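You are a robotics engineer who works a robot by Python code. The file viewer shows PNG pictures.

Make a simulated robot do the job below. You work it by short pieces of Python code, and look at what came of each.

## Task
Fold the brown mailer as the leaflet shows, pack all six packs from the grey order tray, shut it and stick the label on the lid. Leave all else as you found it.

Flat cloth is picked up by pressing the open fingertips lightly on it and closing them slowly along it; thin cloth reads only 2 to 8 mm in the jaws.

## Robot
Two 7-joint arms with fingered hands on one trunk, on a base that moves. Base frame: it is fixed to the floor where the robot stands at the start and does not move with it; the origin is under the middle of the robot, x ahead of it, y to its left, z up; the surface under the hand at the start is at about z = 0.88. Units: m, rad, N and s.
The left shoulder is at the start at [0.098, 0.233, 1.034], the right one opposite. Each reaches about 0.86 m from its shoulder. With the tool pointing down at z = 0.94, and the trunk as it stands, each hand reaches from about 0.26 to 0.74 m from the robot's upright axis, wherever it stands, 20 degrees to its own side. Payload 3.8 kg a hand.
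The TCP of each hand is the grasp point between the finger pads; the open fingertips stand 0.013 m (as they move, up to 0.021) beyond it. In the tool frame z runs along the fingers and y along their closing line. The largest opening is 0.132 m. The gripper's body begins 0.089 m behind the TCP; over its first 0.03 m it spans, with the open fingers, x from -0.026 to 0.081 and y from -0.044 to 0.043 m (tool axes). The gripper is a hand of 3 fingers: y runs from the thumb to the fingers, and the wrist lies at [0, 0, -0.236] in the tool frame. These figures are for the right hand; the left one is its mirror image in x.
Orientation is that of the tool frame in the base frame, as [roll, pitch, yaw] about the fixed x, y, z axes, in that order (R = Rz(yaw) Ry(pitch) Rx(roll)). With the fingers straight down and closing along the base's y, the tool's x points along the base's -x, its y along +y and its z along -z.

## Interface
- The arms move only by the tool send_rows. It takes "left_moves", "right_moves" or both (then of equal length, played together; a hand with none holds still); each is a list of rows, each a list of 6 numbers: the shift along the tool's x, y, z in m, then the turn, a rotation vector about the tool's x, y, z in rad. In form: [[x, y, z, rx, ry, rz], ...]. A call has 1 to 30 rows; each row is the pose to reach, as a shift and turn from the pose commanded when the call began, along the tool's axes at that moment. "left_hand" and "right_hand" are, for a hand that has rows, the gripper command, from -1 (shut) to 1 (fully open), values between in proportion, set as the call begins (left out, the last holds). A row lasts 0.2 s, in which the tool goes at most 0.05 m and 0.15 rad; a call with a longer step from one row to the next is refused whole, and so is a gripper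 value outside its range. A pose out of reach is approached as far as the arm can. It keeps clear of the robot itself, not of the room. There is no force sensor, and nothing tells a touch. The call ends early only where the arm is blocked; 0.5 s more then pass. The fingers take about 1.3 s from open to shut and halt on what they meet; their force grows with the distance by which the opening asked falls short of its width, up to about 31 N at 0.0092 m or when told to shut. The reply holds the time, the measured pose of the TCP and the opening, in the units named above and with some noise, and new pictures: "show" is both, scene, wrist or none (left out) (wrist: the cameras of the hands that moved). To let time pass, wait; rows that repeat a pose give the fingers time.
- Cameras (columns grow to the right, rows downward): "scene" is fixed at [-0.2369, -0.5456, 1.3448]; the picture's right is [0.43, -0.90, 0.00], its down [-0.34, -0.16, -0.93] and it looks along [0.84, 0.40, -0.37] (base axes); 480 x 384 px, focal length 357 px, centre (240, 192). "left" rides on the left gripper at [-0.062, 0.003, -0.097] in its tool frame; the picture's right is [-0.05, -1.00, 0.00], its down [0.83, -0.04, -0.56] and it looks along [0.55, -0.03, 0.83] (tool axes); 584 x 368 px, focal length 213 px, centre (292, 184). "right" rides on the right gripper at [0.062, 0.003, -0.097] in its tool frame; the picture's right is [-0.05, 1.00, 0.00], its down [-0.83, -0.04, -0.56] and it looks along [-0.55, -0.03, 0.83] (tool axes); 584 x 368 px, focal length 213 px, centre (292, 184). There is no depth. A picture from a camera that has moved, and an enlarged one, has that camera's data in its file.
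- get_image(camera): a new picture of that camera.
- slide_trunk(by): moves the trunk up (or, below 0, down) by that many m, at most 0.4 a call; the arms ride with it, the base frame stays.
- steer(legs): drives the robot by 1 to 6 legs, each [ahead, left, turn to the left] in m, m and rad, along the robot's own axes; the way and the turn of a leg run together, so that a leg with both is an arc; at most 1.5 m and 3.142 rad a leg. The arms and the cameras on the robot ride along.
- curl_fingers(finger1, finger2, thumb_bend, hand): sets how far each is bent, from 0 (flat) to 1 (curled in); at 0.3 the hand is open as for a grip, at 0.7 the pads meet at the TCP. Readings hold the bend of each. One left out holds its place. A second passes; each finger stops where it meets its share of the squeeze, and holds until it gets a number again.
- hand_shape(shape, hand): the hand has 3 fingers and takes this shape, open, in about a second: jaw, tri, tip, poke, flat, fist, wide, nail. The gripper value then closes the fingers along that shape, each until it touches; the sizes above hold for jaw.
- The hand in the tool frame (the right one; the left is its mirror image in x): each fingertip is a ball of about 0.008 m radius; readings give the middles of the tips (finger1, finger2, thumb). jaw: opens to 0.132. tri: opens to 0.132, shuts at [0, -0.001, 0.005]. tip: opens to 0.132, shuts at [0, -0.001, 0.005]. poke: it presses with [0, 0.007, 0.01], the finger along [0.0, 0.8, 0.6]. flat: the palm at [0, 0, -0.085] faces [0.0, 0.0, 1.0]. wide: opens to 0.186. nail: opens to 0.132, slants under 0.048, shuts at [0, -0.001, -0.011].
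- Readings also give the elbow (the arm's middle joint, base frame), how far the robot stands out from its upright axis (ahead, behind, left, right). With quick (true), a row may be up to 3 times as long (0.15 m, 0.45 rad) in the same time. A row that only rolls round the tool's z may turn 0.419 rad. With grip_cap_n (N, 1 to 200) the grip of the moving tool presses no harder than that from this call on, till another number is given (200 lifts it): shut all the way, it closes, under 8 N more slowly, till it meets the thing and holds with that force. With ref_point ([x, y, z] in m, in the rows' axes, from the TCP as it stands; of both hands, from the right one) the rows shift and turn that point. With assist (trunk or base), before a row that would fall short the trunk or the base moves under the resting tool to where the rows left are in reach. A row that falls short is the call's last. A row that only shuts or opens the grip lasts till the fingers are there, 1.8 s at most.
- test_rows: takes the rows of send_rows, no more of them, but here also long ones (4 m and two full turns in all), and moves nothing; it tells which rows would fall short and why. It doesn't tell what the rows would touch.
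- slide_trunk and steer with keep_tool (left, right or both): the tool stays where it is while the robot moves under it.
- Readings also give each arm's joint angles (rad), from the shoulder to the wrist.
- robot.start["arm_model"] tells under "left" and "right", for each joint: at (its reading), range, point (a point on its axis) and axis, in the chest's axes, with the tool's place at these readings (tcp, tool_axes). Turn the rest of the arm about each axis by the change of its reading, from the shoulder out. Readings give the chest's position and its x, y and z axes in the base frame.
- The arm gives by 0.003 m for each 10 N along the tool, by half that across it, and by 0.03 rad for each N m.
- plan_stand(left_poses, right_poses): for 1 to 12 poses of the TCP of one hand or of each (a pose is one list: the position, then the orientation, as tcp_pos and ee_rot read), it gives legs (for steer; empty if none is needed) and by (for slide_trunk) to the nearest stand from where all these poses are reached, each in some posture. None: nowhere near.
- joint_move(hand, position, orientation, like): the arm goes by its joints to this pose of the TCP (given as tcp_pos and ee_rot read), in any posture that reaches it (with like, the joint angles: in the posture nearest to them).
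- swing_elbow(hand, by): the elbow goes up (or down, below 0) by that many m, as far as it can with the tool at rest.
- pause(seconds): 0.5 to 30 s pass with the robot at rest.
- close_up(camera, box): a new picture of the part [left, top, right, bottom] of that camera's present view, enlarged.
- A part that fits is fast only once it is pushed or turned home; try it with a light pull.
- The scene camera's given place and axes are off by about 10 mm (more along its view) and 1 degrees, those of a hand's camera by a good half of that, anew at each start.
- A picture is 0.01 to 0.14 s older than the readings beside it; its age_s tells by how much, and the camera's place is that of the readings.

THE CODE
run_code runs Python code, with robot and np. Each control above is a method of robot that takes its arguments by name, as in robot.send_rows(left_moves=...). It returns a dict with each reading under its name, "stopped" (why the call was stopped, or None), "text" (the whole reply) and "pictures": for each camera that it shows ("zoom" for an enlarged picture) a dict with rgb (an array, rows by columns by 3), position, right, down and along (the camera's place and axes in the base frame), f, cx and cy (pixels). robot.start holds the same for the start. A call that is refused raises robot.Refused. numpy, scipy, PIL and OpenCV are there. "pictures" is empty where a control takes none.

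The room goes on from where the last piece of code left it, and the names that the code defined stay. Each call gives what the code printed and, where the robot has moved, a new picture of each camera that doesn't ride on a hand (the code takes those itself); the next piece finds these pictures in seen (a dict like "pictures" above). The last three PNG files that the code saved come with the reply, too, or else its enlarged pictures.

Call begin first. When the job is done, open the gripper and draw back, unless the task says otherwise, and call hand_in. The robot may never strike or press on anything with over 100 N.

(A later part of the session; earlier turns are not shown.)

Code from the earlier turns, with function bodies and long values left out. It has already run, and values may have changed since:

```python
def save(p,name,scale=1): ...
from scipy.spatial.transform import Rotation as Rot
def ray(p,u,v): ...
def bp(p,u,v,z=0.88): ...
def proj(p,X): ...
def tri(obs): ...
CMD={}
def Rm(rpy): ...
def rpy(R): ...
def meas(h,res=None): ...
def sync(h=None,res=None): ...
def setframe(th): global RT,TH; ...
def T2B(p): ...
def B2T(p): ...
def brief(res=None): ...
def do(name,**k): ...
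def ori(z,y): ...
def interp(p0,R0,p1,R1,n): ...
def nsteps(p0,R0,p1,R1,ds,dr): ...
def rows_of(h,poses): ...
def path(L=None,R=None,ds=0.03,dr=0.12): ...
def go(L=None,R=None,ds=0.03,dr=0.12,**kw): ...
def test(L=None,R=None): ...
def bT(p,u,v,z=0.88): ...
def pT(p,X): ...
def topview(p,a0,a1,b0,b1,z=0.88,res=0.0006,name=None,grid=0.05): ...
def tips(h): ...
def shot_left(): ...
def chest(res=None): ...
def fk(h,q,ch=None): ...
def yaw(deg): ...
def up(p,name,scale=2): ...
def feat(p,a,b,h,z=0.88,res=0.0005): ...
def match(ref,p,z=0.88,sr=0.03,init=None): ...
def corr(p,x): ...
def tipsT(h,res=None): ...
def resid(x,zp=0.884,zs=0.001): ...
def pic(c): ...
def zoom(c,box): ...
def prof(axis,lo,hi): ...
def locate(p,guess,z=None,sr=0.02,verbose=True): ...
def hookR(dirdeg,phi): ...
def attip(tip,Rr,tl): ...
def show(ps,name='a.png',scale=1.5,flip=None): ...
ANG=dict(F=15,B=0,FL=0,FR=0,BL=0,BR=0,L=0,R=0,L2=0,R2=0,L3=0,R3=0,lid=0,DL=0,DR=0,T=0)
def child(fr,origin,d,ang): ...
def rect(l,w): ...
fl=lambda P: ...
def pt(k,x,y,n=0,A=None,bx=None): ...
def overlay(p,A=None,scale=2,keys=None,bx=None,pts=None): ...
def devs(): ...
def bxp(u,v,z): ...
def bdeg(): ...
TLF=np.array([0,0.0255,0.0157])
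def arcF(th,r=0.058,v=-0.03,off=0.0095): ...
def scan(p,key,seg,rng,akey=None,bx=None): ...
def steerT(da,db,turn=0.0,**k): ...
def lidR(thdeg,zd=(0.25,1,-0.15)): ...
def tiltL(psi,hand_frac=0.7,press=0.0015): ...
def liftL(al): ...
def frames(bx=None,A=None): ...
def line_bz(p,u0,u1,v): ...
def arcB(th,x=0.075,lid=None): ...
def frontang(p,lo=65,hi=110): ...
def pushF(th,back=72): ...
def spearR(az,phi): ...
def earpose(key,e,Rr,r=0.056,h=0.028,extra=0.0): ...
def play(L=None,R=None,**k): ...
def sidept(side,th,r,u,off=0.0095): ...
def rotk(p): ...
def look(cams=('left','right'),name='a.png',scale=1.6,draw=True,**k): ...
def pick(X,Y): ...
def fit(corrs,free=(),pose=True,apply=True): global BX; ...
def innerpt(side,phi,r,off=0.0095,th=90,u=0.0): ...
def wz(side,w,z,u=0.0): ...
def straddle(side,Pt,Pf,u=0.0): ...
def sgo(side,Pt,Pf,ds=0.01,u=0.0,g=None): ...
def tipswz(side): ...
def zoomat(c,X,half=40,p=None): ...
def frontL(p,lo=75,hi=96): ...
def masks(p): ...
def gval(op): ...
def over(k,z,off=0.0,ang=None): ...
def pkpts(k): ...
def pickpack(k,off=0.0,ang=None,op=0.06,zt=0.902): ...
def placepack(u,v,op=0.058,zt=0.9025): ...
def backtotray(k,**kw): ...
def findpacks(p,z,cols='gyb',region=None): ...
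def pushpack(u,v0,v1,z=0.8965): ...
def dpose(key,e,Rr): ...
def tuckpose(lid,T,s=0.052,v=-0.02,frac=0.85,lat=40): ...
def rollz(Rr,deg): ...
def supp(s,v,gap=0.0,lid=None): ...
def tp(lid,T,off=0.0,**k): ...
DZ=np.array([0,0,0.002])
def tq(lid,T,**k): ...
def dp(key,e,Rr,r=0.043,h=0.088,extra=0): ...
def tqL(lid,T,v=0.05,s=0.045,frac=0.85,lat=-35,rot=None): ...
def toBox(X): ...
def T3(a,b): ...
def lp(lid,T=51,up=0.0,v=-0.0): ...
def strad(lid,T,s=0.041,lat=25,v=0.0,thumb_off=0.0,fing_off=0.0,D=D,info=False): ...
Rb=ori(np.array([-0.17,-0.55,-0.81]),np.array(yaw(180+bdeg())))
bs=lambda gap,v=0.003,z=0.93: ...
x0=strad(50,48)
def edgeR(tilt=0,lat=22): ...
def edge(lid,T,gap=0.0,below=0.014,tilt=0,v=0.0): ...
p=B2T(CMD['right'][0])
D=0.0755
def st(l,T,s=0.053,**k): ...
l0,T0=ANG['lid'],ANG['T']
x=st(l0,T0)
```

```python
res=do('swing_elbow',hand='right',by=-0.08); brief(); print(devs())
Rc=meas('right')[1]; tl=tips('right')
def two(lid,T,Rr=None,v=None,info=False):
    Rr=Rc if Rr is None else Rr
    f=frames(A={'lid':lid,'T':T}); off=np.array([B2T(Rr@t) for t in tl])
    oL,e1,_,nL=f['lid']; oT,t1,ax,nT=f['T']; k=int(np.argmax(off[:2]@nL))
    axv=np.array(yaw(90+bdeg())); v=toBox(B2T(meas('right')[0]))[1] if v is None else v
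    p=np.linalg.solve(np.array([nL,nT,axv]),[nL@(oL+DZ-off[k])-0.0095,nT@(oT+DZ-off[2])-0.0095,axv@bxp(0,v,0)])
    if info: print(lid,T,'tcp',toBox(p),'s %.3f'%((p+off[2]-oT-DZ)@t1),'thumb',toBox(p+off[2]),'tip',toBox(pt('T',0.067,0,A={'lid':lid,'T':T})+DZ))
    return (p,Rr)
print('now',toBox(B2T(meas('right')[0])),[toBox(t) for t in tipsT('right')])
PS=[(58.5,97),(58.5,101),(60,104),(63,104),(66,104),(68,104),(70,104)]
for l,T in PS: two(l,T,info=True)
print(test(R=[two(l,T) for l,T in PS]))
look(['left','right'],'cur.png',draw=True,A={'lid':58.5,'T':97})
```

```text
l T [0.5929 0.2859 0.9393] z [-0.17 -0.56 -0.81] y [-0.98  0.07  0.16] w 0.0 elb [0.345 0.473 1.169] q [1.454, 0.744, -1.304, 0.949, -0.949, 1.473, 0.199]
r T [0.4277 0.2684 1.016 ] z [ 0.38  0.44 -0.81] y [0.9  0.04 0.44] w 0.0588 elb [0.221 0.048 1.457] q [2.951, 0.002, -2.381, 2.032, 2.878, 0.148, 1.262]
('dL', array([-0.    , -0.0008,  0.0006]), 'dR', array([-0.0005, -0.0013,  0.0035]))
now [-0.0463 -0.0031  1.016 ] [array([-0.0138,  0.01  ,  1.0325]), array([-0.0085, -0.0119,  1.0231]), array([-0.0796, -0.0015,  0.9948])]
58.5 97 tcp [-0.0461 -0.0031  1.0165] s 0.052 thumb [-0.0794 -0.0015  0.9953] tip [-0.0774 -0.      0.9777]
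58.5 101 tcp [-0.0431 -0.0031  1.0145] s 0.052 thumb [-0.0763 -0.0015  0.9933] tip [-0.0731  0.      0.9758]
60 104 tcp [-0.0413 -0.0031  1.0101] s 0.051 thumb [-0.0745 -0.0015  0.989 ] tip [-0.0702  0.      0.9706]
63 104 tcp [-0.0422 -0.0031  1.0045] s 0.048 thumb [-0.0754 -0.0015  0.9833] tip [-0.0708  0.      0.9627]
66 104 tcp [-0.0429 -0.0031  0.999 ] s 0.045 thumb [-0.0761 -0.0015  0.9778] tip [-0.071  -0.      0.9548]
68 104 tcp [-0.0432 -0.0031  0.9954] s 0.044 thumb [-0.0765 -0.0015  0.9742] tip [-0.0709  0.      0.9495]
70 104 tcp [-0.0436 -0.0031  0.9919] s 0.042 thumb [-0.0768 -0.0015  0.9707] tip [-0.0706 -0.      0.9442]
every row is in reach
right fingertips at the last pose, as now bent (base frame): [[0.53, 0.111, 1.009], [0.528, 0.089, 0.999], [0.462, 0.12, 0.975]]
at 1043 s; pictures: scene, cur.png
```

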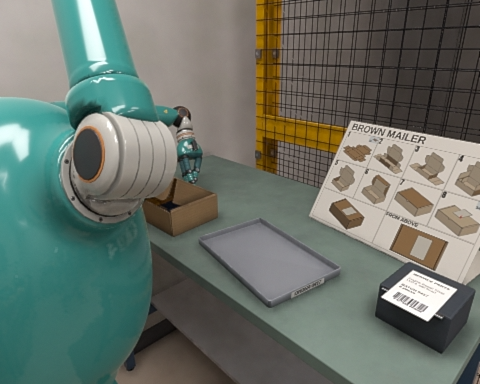

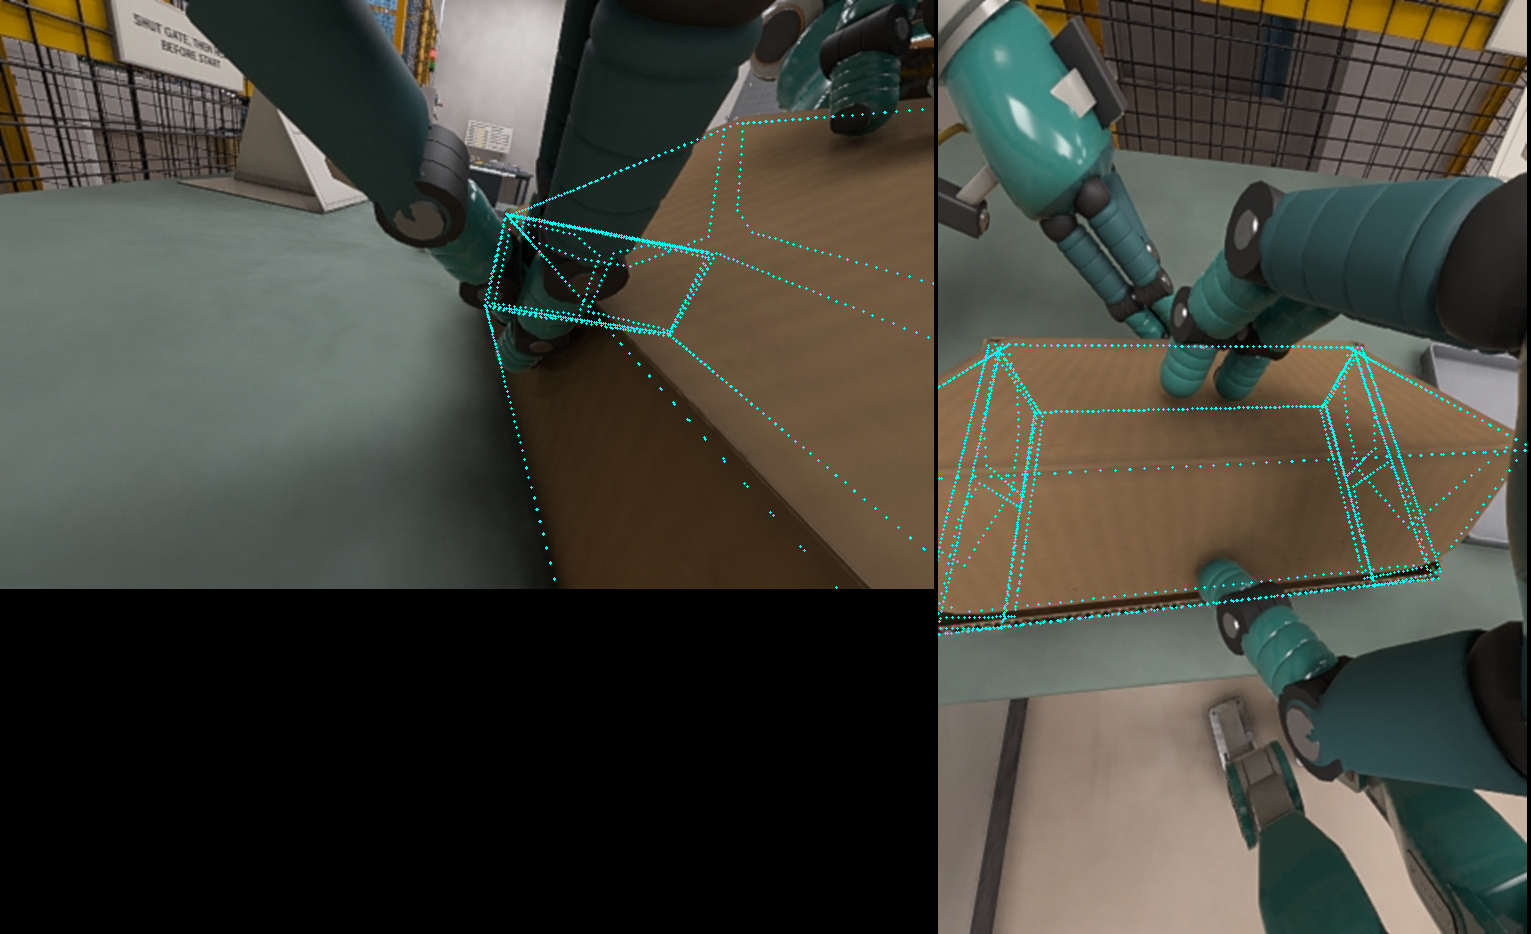

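```python
sync('right')
go(R=[two(58.5,100),two(60,101)],ds=0.003); print(devs()); brief()
go(R=[two(62,101),two(64.5,101)],ds=0.003); print(devs()); brief()
look(['left','right'],'cur.png',draw=True,A={'lid':64.5,'T':101})
look(['right'],'cur0.png',scale=2.2,draw=False)
```

```text
('dL', array([-0.    , -0.0008,  0.0009]), 'dR', array([-0.    ,  0.0014,  0.0009]))
l T [0.5929 0.2859 0.9396] z [-0.17 -0.56 -0.81] y [-0.98  0.07  0.16] w 0.0 elb [0.34  0.474 1.172] q [1.457, 0.749, -1.302, 0.958, -0.949, 1.471, 0.202]
r T [0.4304 0.2699 1.0124] z [ 0.38  0.44 -0.81] y [0.9  0.04 0.44] w 0.0579 elb [0.216 0.051 1.452] q [2.957, -0.021, -2.396, 2.026, 2.77, 0.164, 1.377]
('dL', array([-0.0001, -0.001 ,  0.0006]), 'dR', array([-0.0009,  0.0002,  0.0011]))
l T [0.5929 0.2858 0.9393] z [-0.17 -0.56 -0.81] y [-0.98  0.07  0.16] w 0.0 elb [0.34  0.474 1.172] q [1.457, 0.749, -1.302, 0.958, -0.949, 1.471, 0.202]
r T [0.4283 0.2701 1.0039] z [ 0.38  0.44 -0.81] y [0.89 0.04 0.45] w 0.0596 elb [0.213 0.059 1.445] q [2.957, -0.054, -2.398, 2.025, 2.784, 0.187, 1.384]
at 1045 s; pictures: scene, cur.png, cur0.png
```

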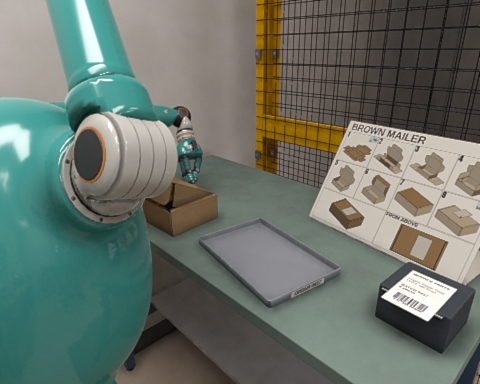

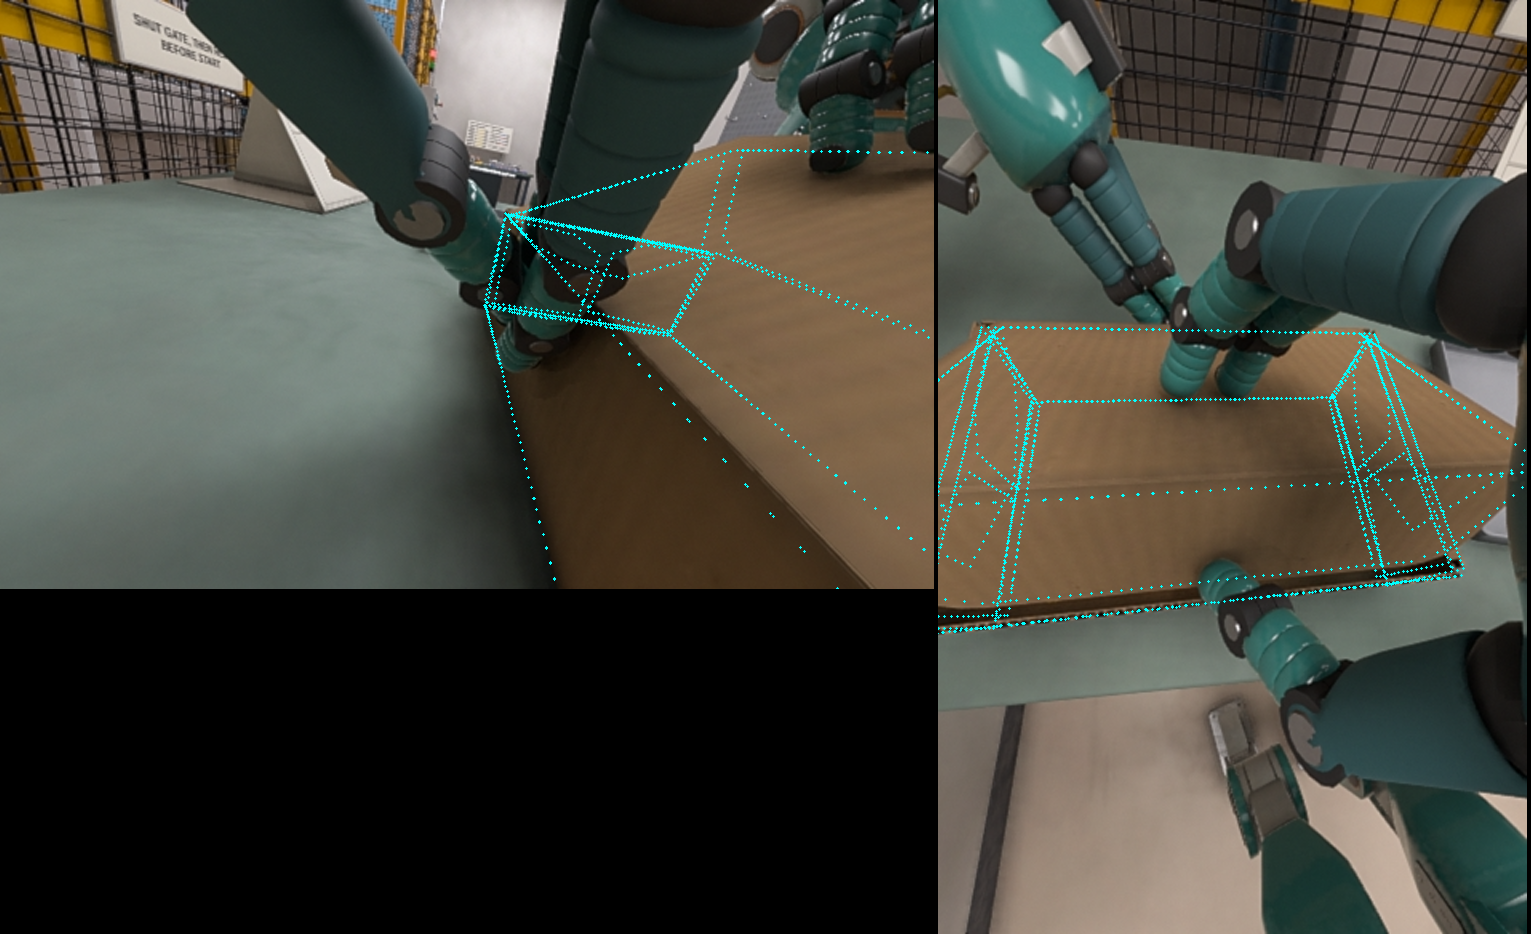

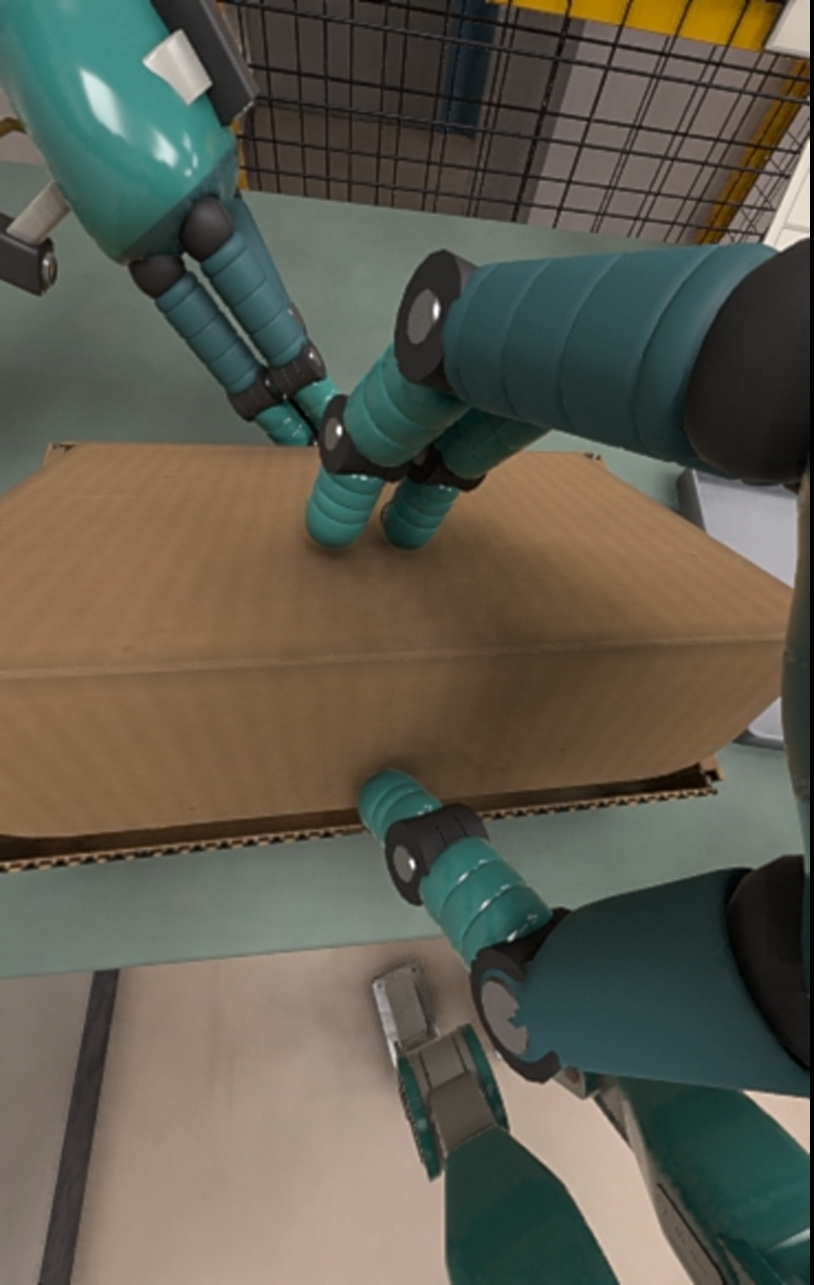

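```python
go(R=[two(67,101),two(69.5,101),two(71.5,101)],ds=0.003); print(devs(),[toBox(t) for t in tipsT('right')]); brief()
look(['left','right'],'cur.png',draw=True,A={'lid':70,'T':100})
look(['right'],'cur0.png',scale=2.2,draw=False)
```

```text
('dL', array([-0.0003, -0.001 ,  0.0007]), 'dR', array([-0.0015,  0.0009,  0.0022])) [array([-0.0148,  0.0127,  1.009 ]), array([-0.0094, -0.0091,  1.0008]), array([-0.0812,  0.0016,  0.9709])]
l T [0.5927 0.2857 0.9394] z [-0.17 -0.56 -0.81] y [-0.98  0.07  0.16] w 0.0 elb [0.34  0.474 1.172] q [1.457, 0.749, -1.302, 0.958, -0.949, 1.471, 0.204]
r T [0.4267 0.271  0.9922] z [ 0.39  0.44 -0.81] y [0.89 0.04 0.45] w 0.0597 elb [0.206 0.074 1.434] q [2.967, -0.113, -2.412, 2.023, 2.726, 0.232, 1.48]
at 1047 s; pictures: scene, cur.png, cur0.png
```

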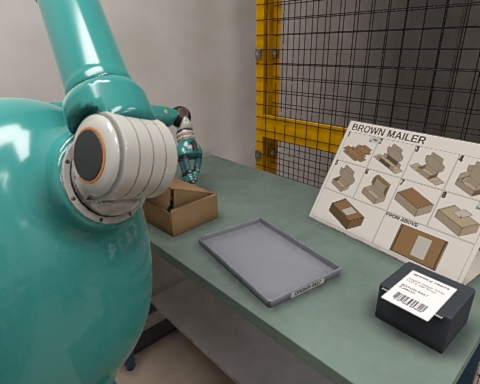

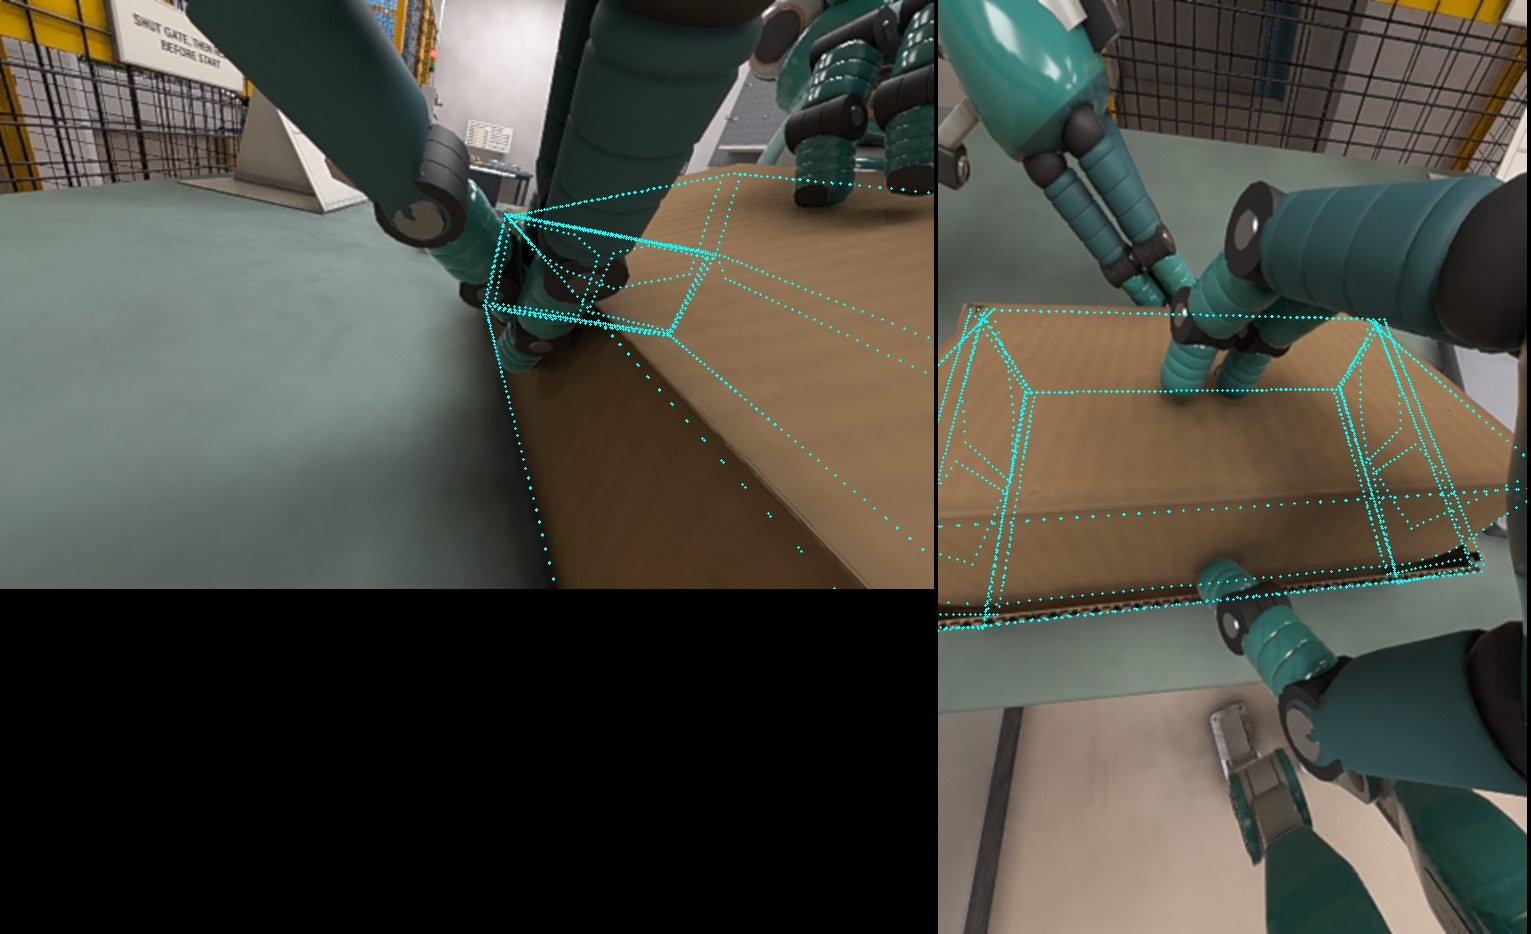

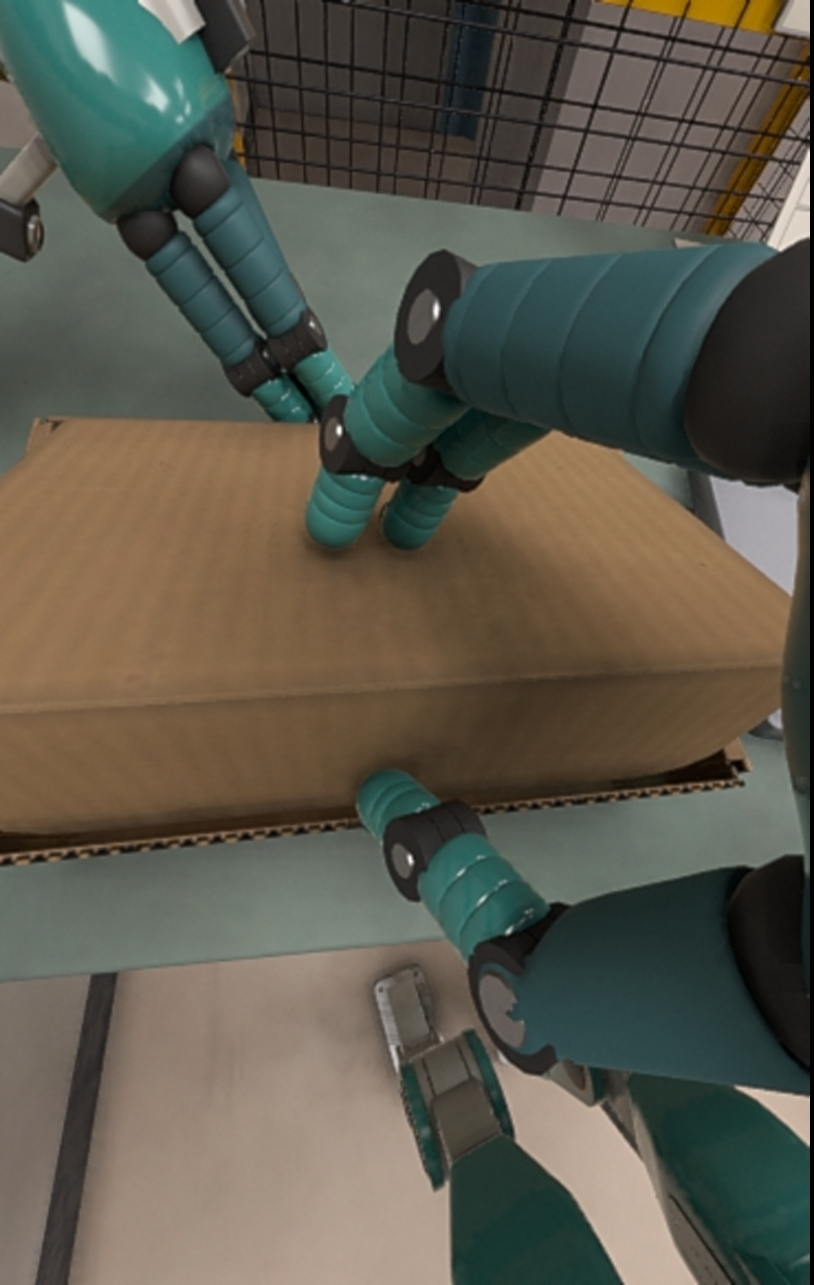

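```python
axB=T2B(np.array(yaw(90+bdeg())))
pc,Rc0=B2T(CMD['right'][0]),CMD['right'][1]
fpos=pc+B2T(Rc0@tl[1]); o,e1,e2,n=frames(A={'lid':71.5})['lid']; rr=(fpos-o-DZ)@e1; vv=(fpos-o)@e2; print(rr,vv,(fpos-o-DZ)@n)
def pr(lid,rot,r=None,dn=0.0):
    Rr=Rot.from_rotvec(axB*np.radians(rot)).as_matrix()@Rc0
    return attip(pt('lid',rr if r is None else r,vv,-0.0095+dn,A={'lid':lid})+DZ,Rr,tl[1])
W=[pr(72,2),pr(73,6),pr(75,11),pr(78,16),pr(81,21)]
for p,Rr in W: print(B2T(Rr[:,1]).round(2),toBox(p+B2T(Rr@tl[2])))
print(test(R=W+[pr(90,30)]))
```

```text
0.0972107997548828 -0.01019809562812293 -0.009499999999999812
[0.91 0.04 0.41] [-0.0803  0.0002  0.9706]
[0.94 0.04 0.35] [-0.0827  0.0002  0.9741]
[0.96 0.04 0.26] [-0.0855  0.0002  0.9774]
[0.98 0.04 0.18] [-0.0882  0.0002  0.9793]
[0.99 0.04 0.09] [-0.0901  0.0002  0.9811]
every row is in reach
right fingertips at the last pose, as now bent (base frame): [[0.526, 0.115, 0.976], [0.52, 0.094, 0.966], [0.45, 0.127, 0.977]]
at 1047 s; pictures: scene
```

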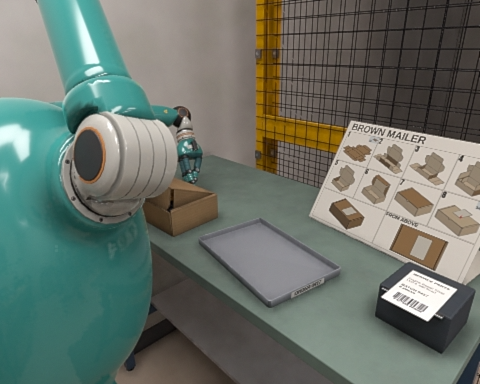

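```python
go(R=W,ds=0.004,dr=0.05); print(devs(),[toBox(t) for t in tipsT('right')],tips('right')); brief()
look(['left','right'],'cur.png',draw=True,A={'lid':80,'T':91})
look(['right'],'cur0.png',scale=2.2,draw=False)
```

```text
('dL', array([ 0.0005, -0.0008,  0.0006]), 'dR', array([0.0009, 0.0022, 0.0002])) [array([-0.0143,  0.0139,  0.9932]), array([-0.0127, -0.0077,  0.9836]), array([-0.0883,  0.0019,  0.9819])] [[ 0.0119  0.0365  0.0052]
 [-0.0118  0.037   0.0048]
 [-0.0003 -0.0383  0.0035]]
l T [0.5934 0.286  0.9393] z [-0.17 -0.56 -0.81] y [-0.98  0.07  0.16] w 0.0 elb [0.342 0.474 1.172] q [1.463, 0.757, -1.3, 0.97, -0.951, 1.468, 0.209]
r T [0.4233 0.2721 0.9891] z [ 0.07  0.43 -0.9 ] y [0.99 0.04 0.1 ] w 0.058 elb [ 0.363 -0.022  1.43 ] q [2.546, 0.302, -2.213, 1.89, 2.445, -0.18, 1.463]
at 1049 s; pictures: scene, cur.png, cur0.png
```

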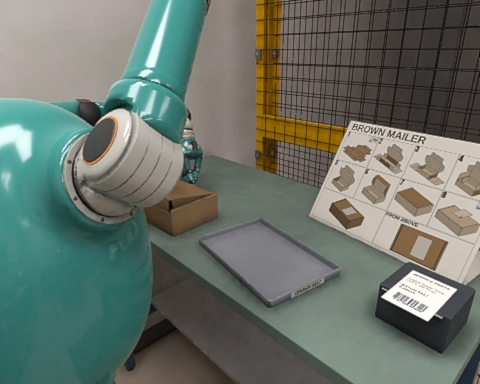

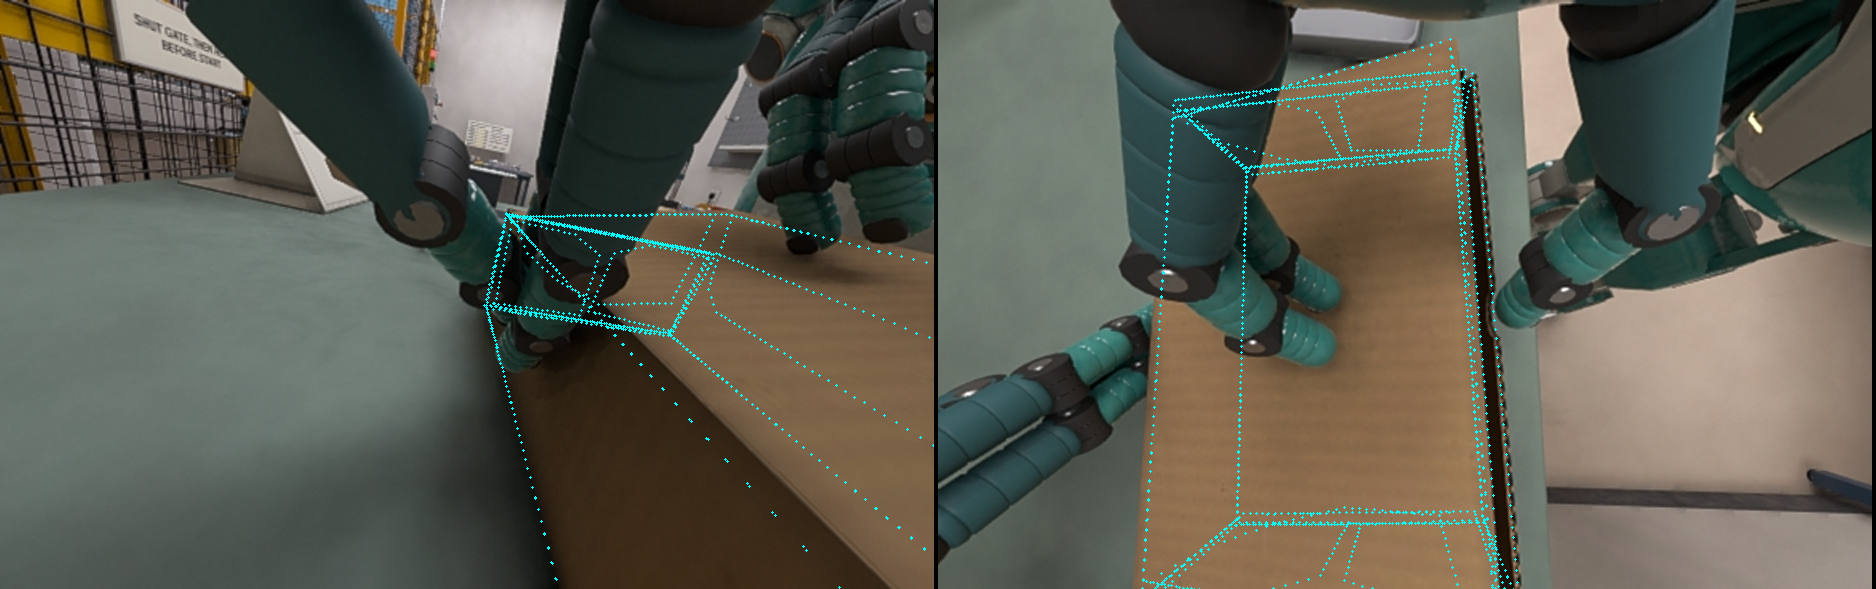

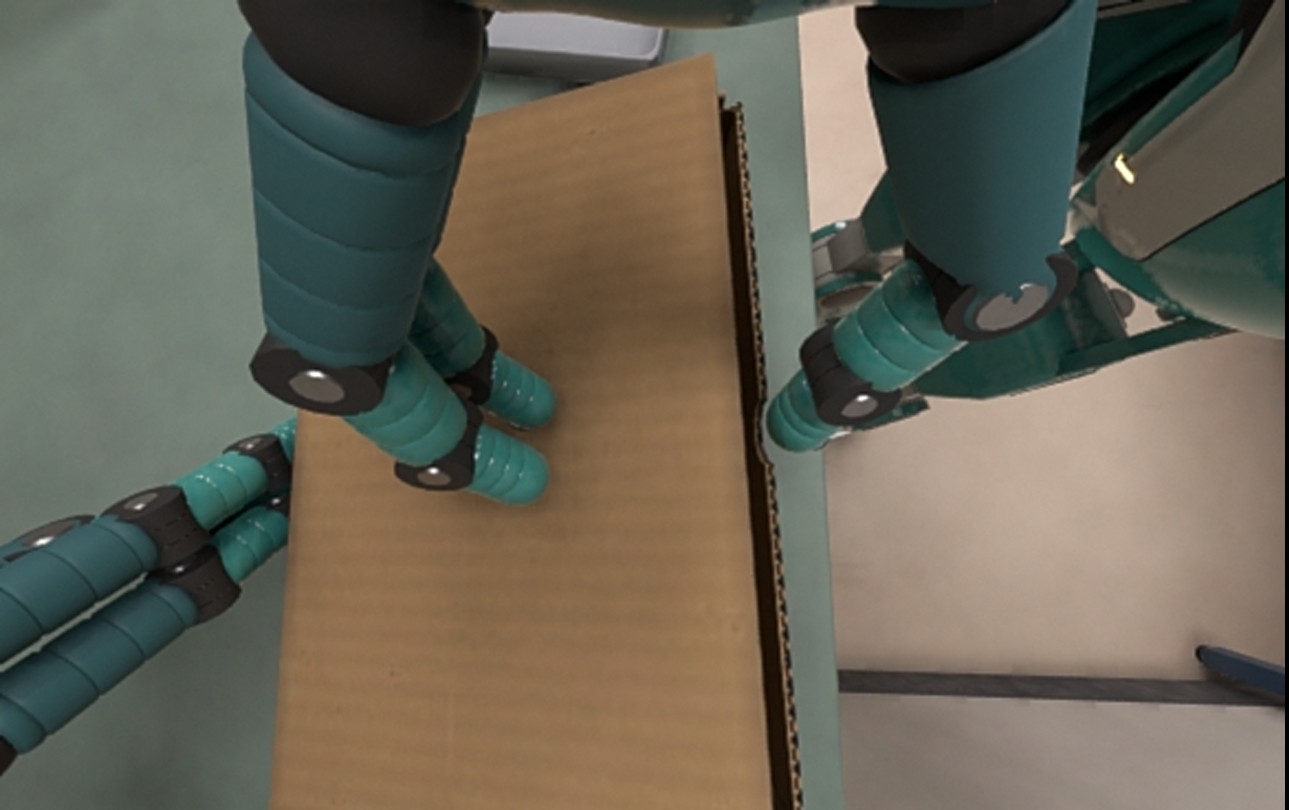

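```python
for l,ro in [(84,24),(87,27),(89.5,29),(91.5,30)]:
    go(R=[pr(l,ro)],ds=0.003,dr=0.05); print(l,devs()[3],toBox(tipsT('right')[1]),tips('right')[1])
    if devs()[3][2]>0.004: break
look(['left','right'],'cur.png',draw=True,A={'lid':91,'T':88})
zz=zoom('scene',[120,150,260,262]); look([zz],'cur0.png',scale=2,draw=False)
```

```text
84 [0.0005 0.0018 0.0006] [-0.0156 -0.0082  0.9789] [-0.012   0.0357  0.0049]
87 [-0.0005  0.0014  0.0001] [-0.016  -0.0086  0.9727] [-0.0123  0.0372  0.0054]
89.5 [ 0.0004  0.001  -0.0008] [-0.0166 -0.0088  0.967 ] [-0.0124  0.0364  0.006 ]
91.5 [ 0.0006  0.0012 -0.0009] [-0.015  -0.0087  0.9645] [-0.0118  0.0381  0.0049]
at 1053 s; pictures: scene, cur.png, cur0.png
```

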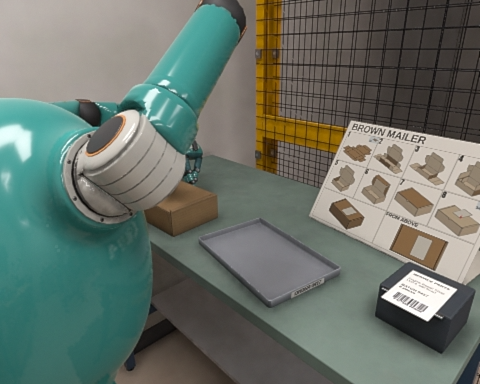

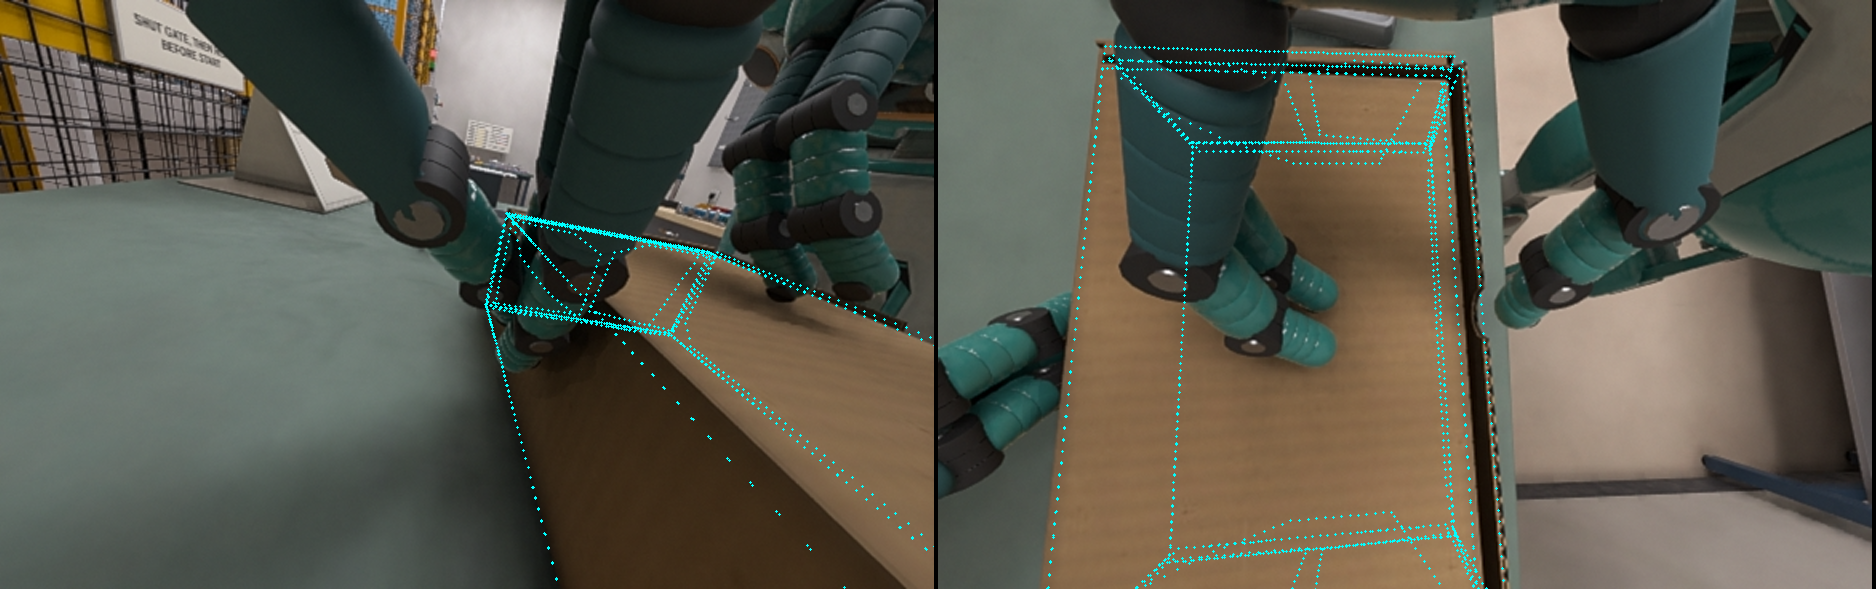

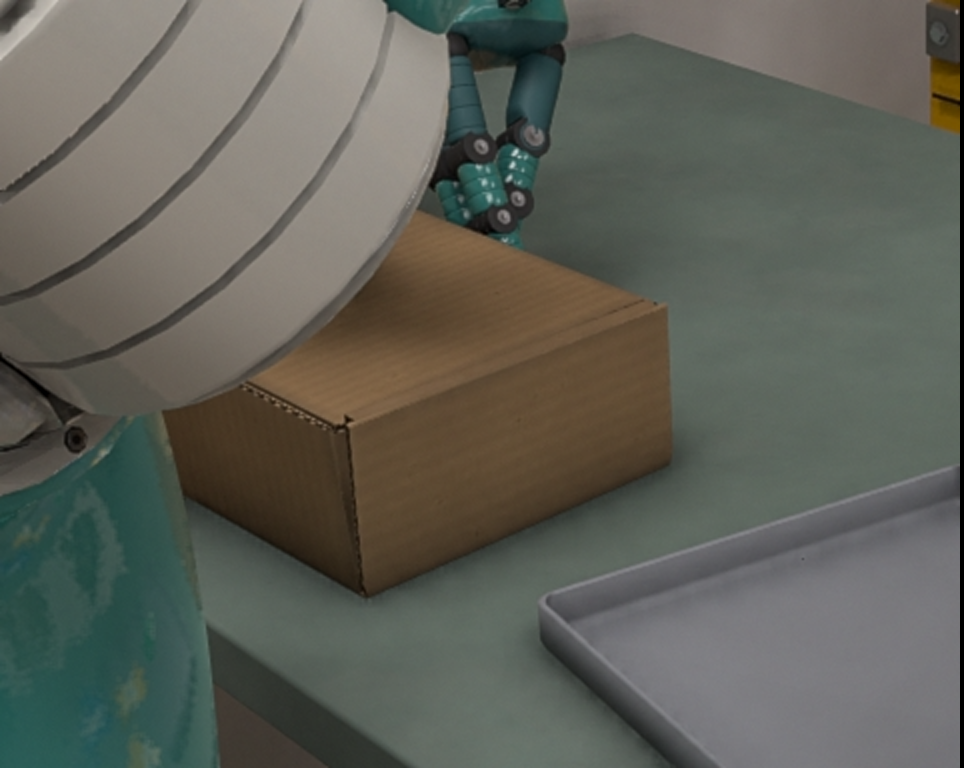

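```python
go(R=[pr(92.5,30)],ds=0.002); print(devs()[3],toBox(tipsT('right')[1]),tips('right')[1])
do('pause',seconds=6)
z1=zoom('scene',[150,180,230,244])
p=B2T(CMD['right'][0]); Rr=CMD['right'][1]
go(R=[(p+np.array([0,0,0.012]),Rr)],ds=0.002); go(R=[(p+np.array([0,0,0.06]),Rr)],ds=0.015)
do('pause',seconds=4)
z2=zoom('scene',[150,180,230,244])
look([z1,z2],'cur0.png',scale=1.8,draw=False)
look(['left','right'],'cur.png',draw=True,A={'lid':91,'T':88})
```

```text
[0.0011 0.0016 0.0006] [-0.0157 -0.0085  0.9653] [-0.0117  0.037   0.004 ]
at 1066 s; pictures: scene, cur0.png, cur.png
```

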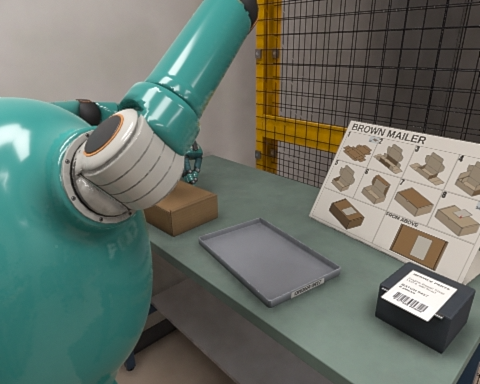

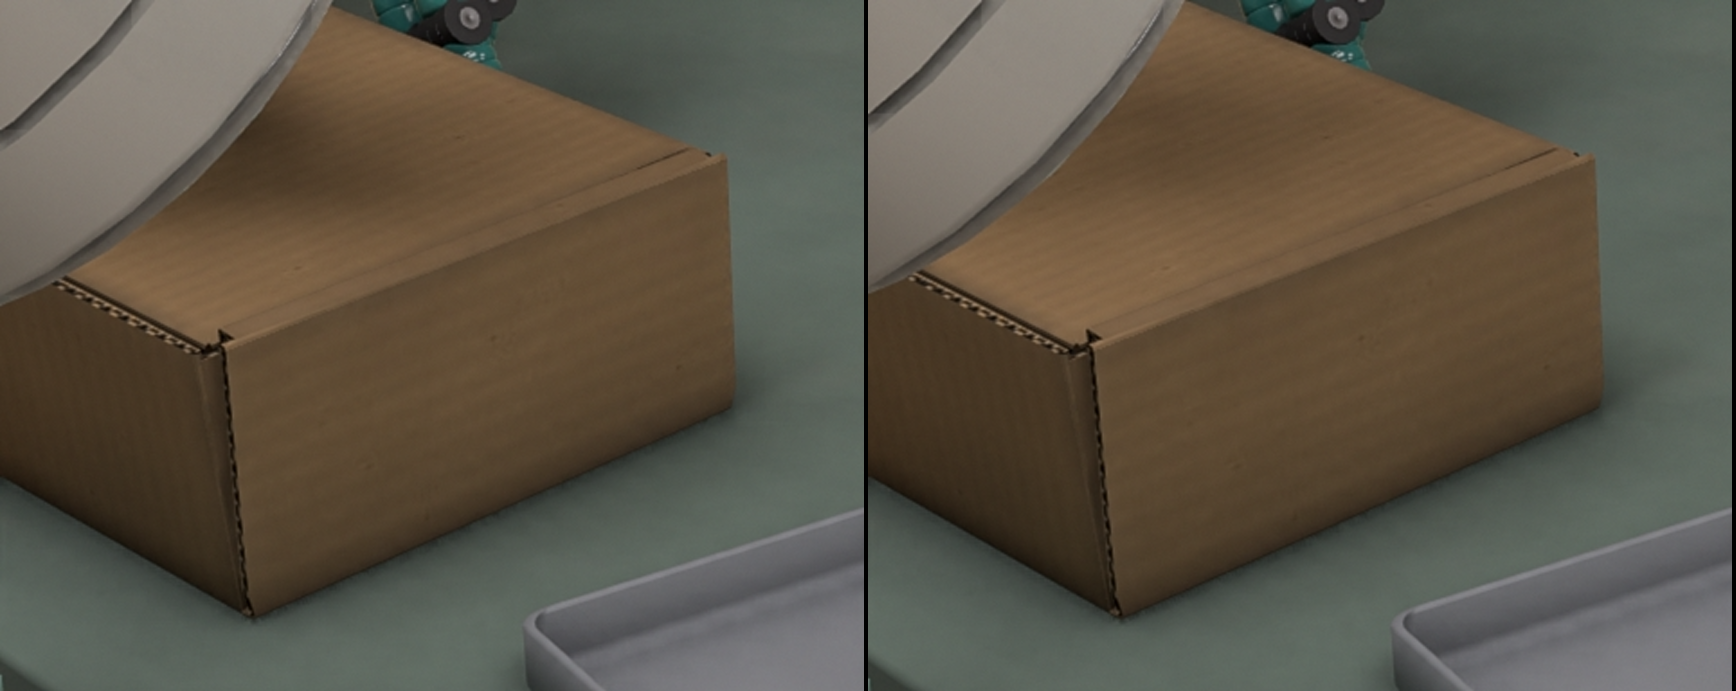

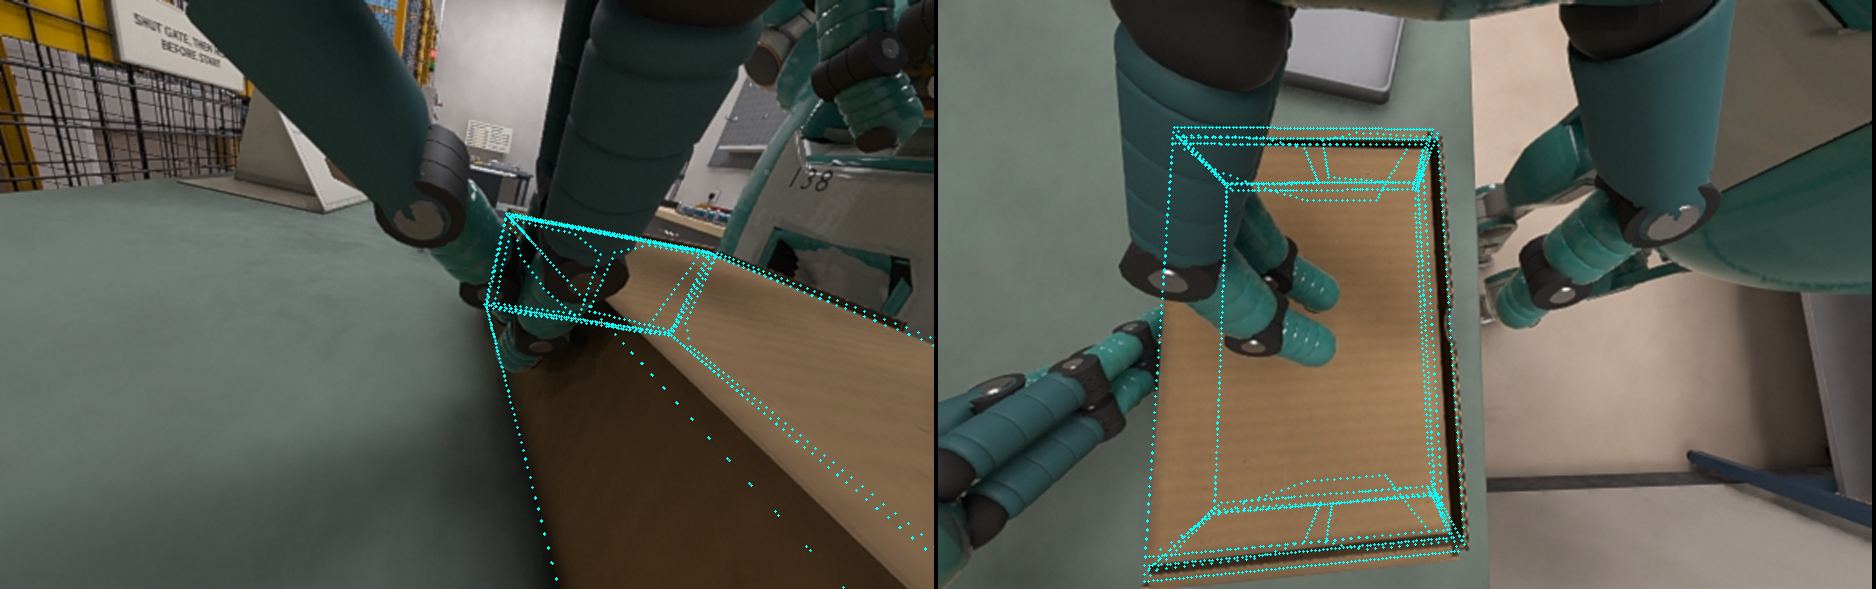

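```python
go(L=[bs(0.015,0.02,0.945),attip(bxp(0.10,0.06,0.995),Rb,TLF),(np.array([0.53,0.42,1.07]),spearR(-135,18)),(np.array([0.42,0.44,1.10]),spearR(-90,8))],ds=0.02)
Rn=ori(np.array([0.1,0.1,-1]),np.array(yaw(90)))
go(R=[(np.array([0.45,0.20,1.10]),spearR(30,20)),(np.array([0.50,0.02,1.10]),spearR(80,5)),(np.array([0.55,-0.15,1.08]),ori(np.array([0.1,0,-1]),np.array(yaw(90))))],rh=1); brief()
pR=pic('right'); look([pR],'cur.png',scale=2.5,draw=False)
z1=zoom('scene',[370,170,480,285]); z2=zoom('scene',[365,255,480,360]); look([z1,z2],'cur0.png',scale=1.9,draw=False)
```

```text
l T [0.4189 0.4379 1.1006] z [ 0.01 -0.14 -0.99] y [ 0.04 -0.99  0.15] w 0.0 elb [0.144 0.59  1.314] q [1.909, 1.581, -1.525, 1.904, -1.072, 1.524, 2.105]
r T [ 0.5522 -0.1504  1.0772] z [ 0.1   0.01 -0.99] y [-0.    1.    0.01] w 0.1312 elb [ 0.347 -0.386  1.368] q [2.36, 1.504, -2.096, 2.046, 1.937, -1.285, -0.55]
at 1076 s; pictures: scene, cur.png, cur0.png
```

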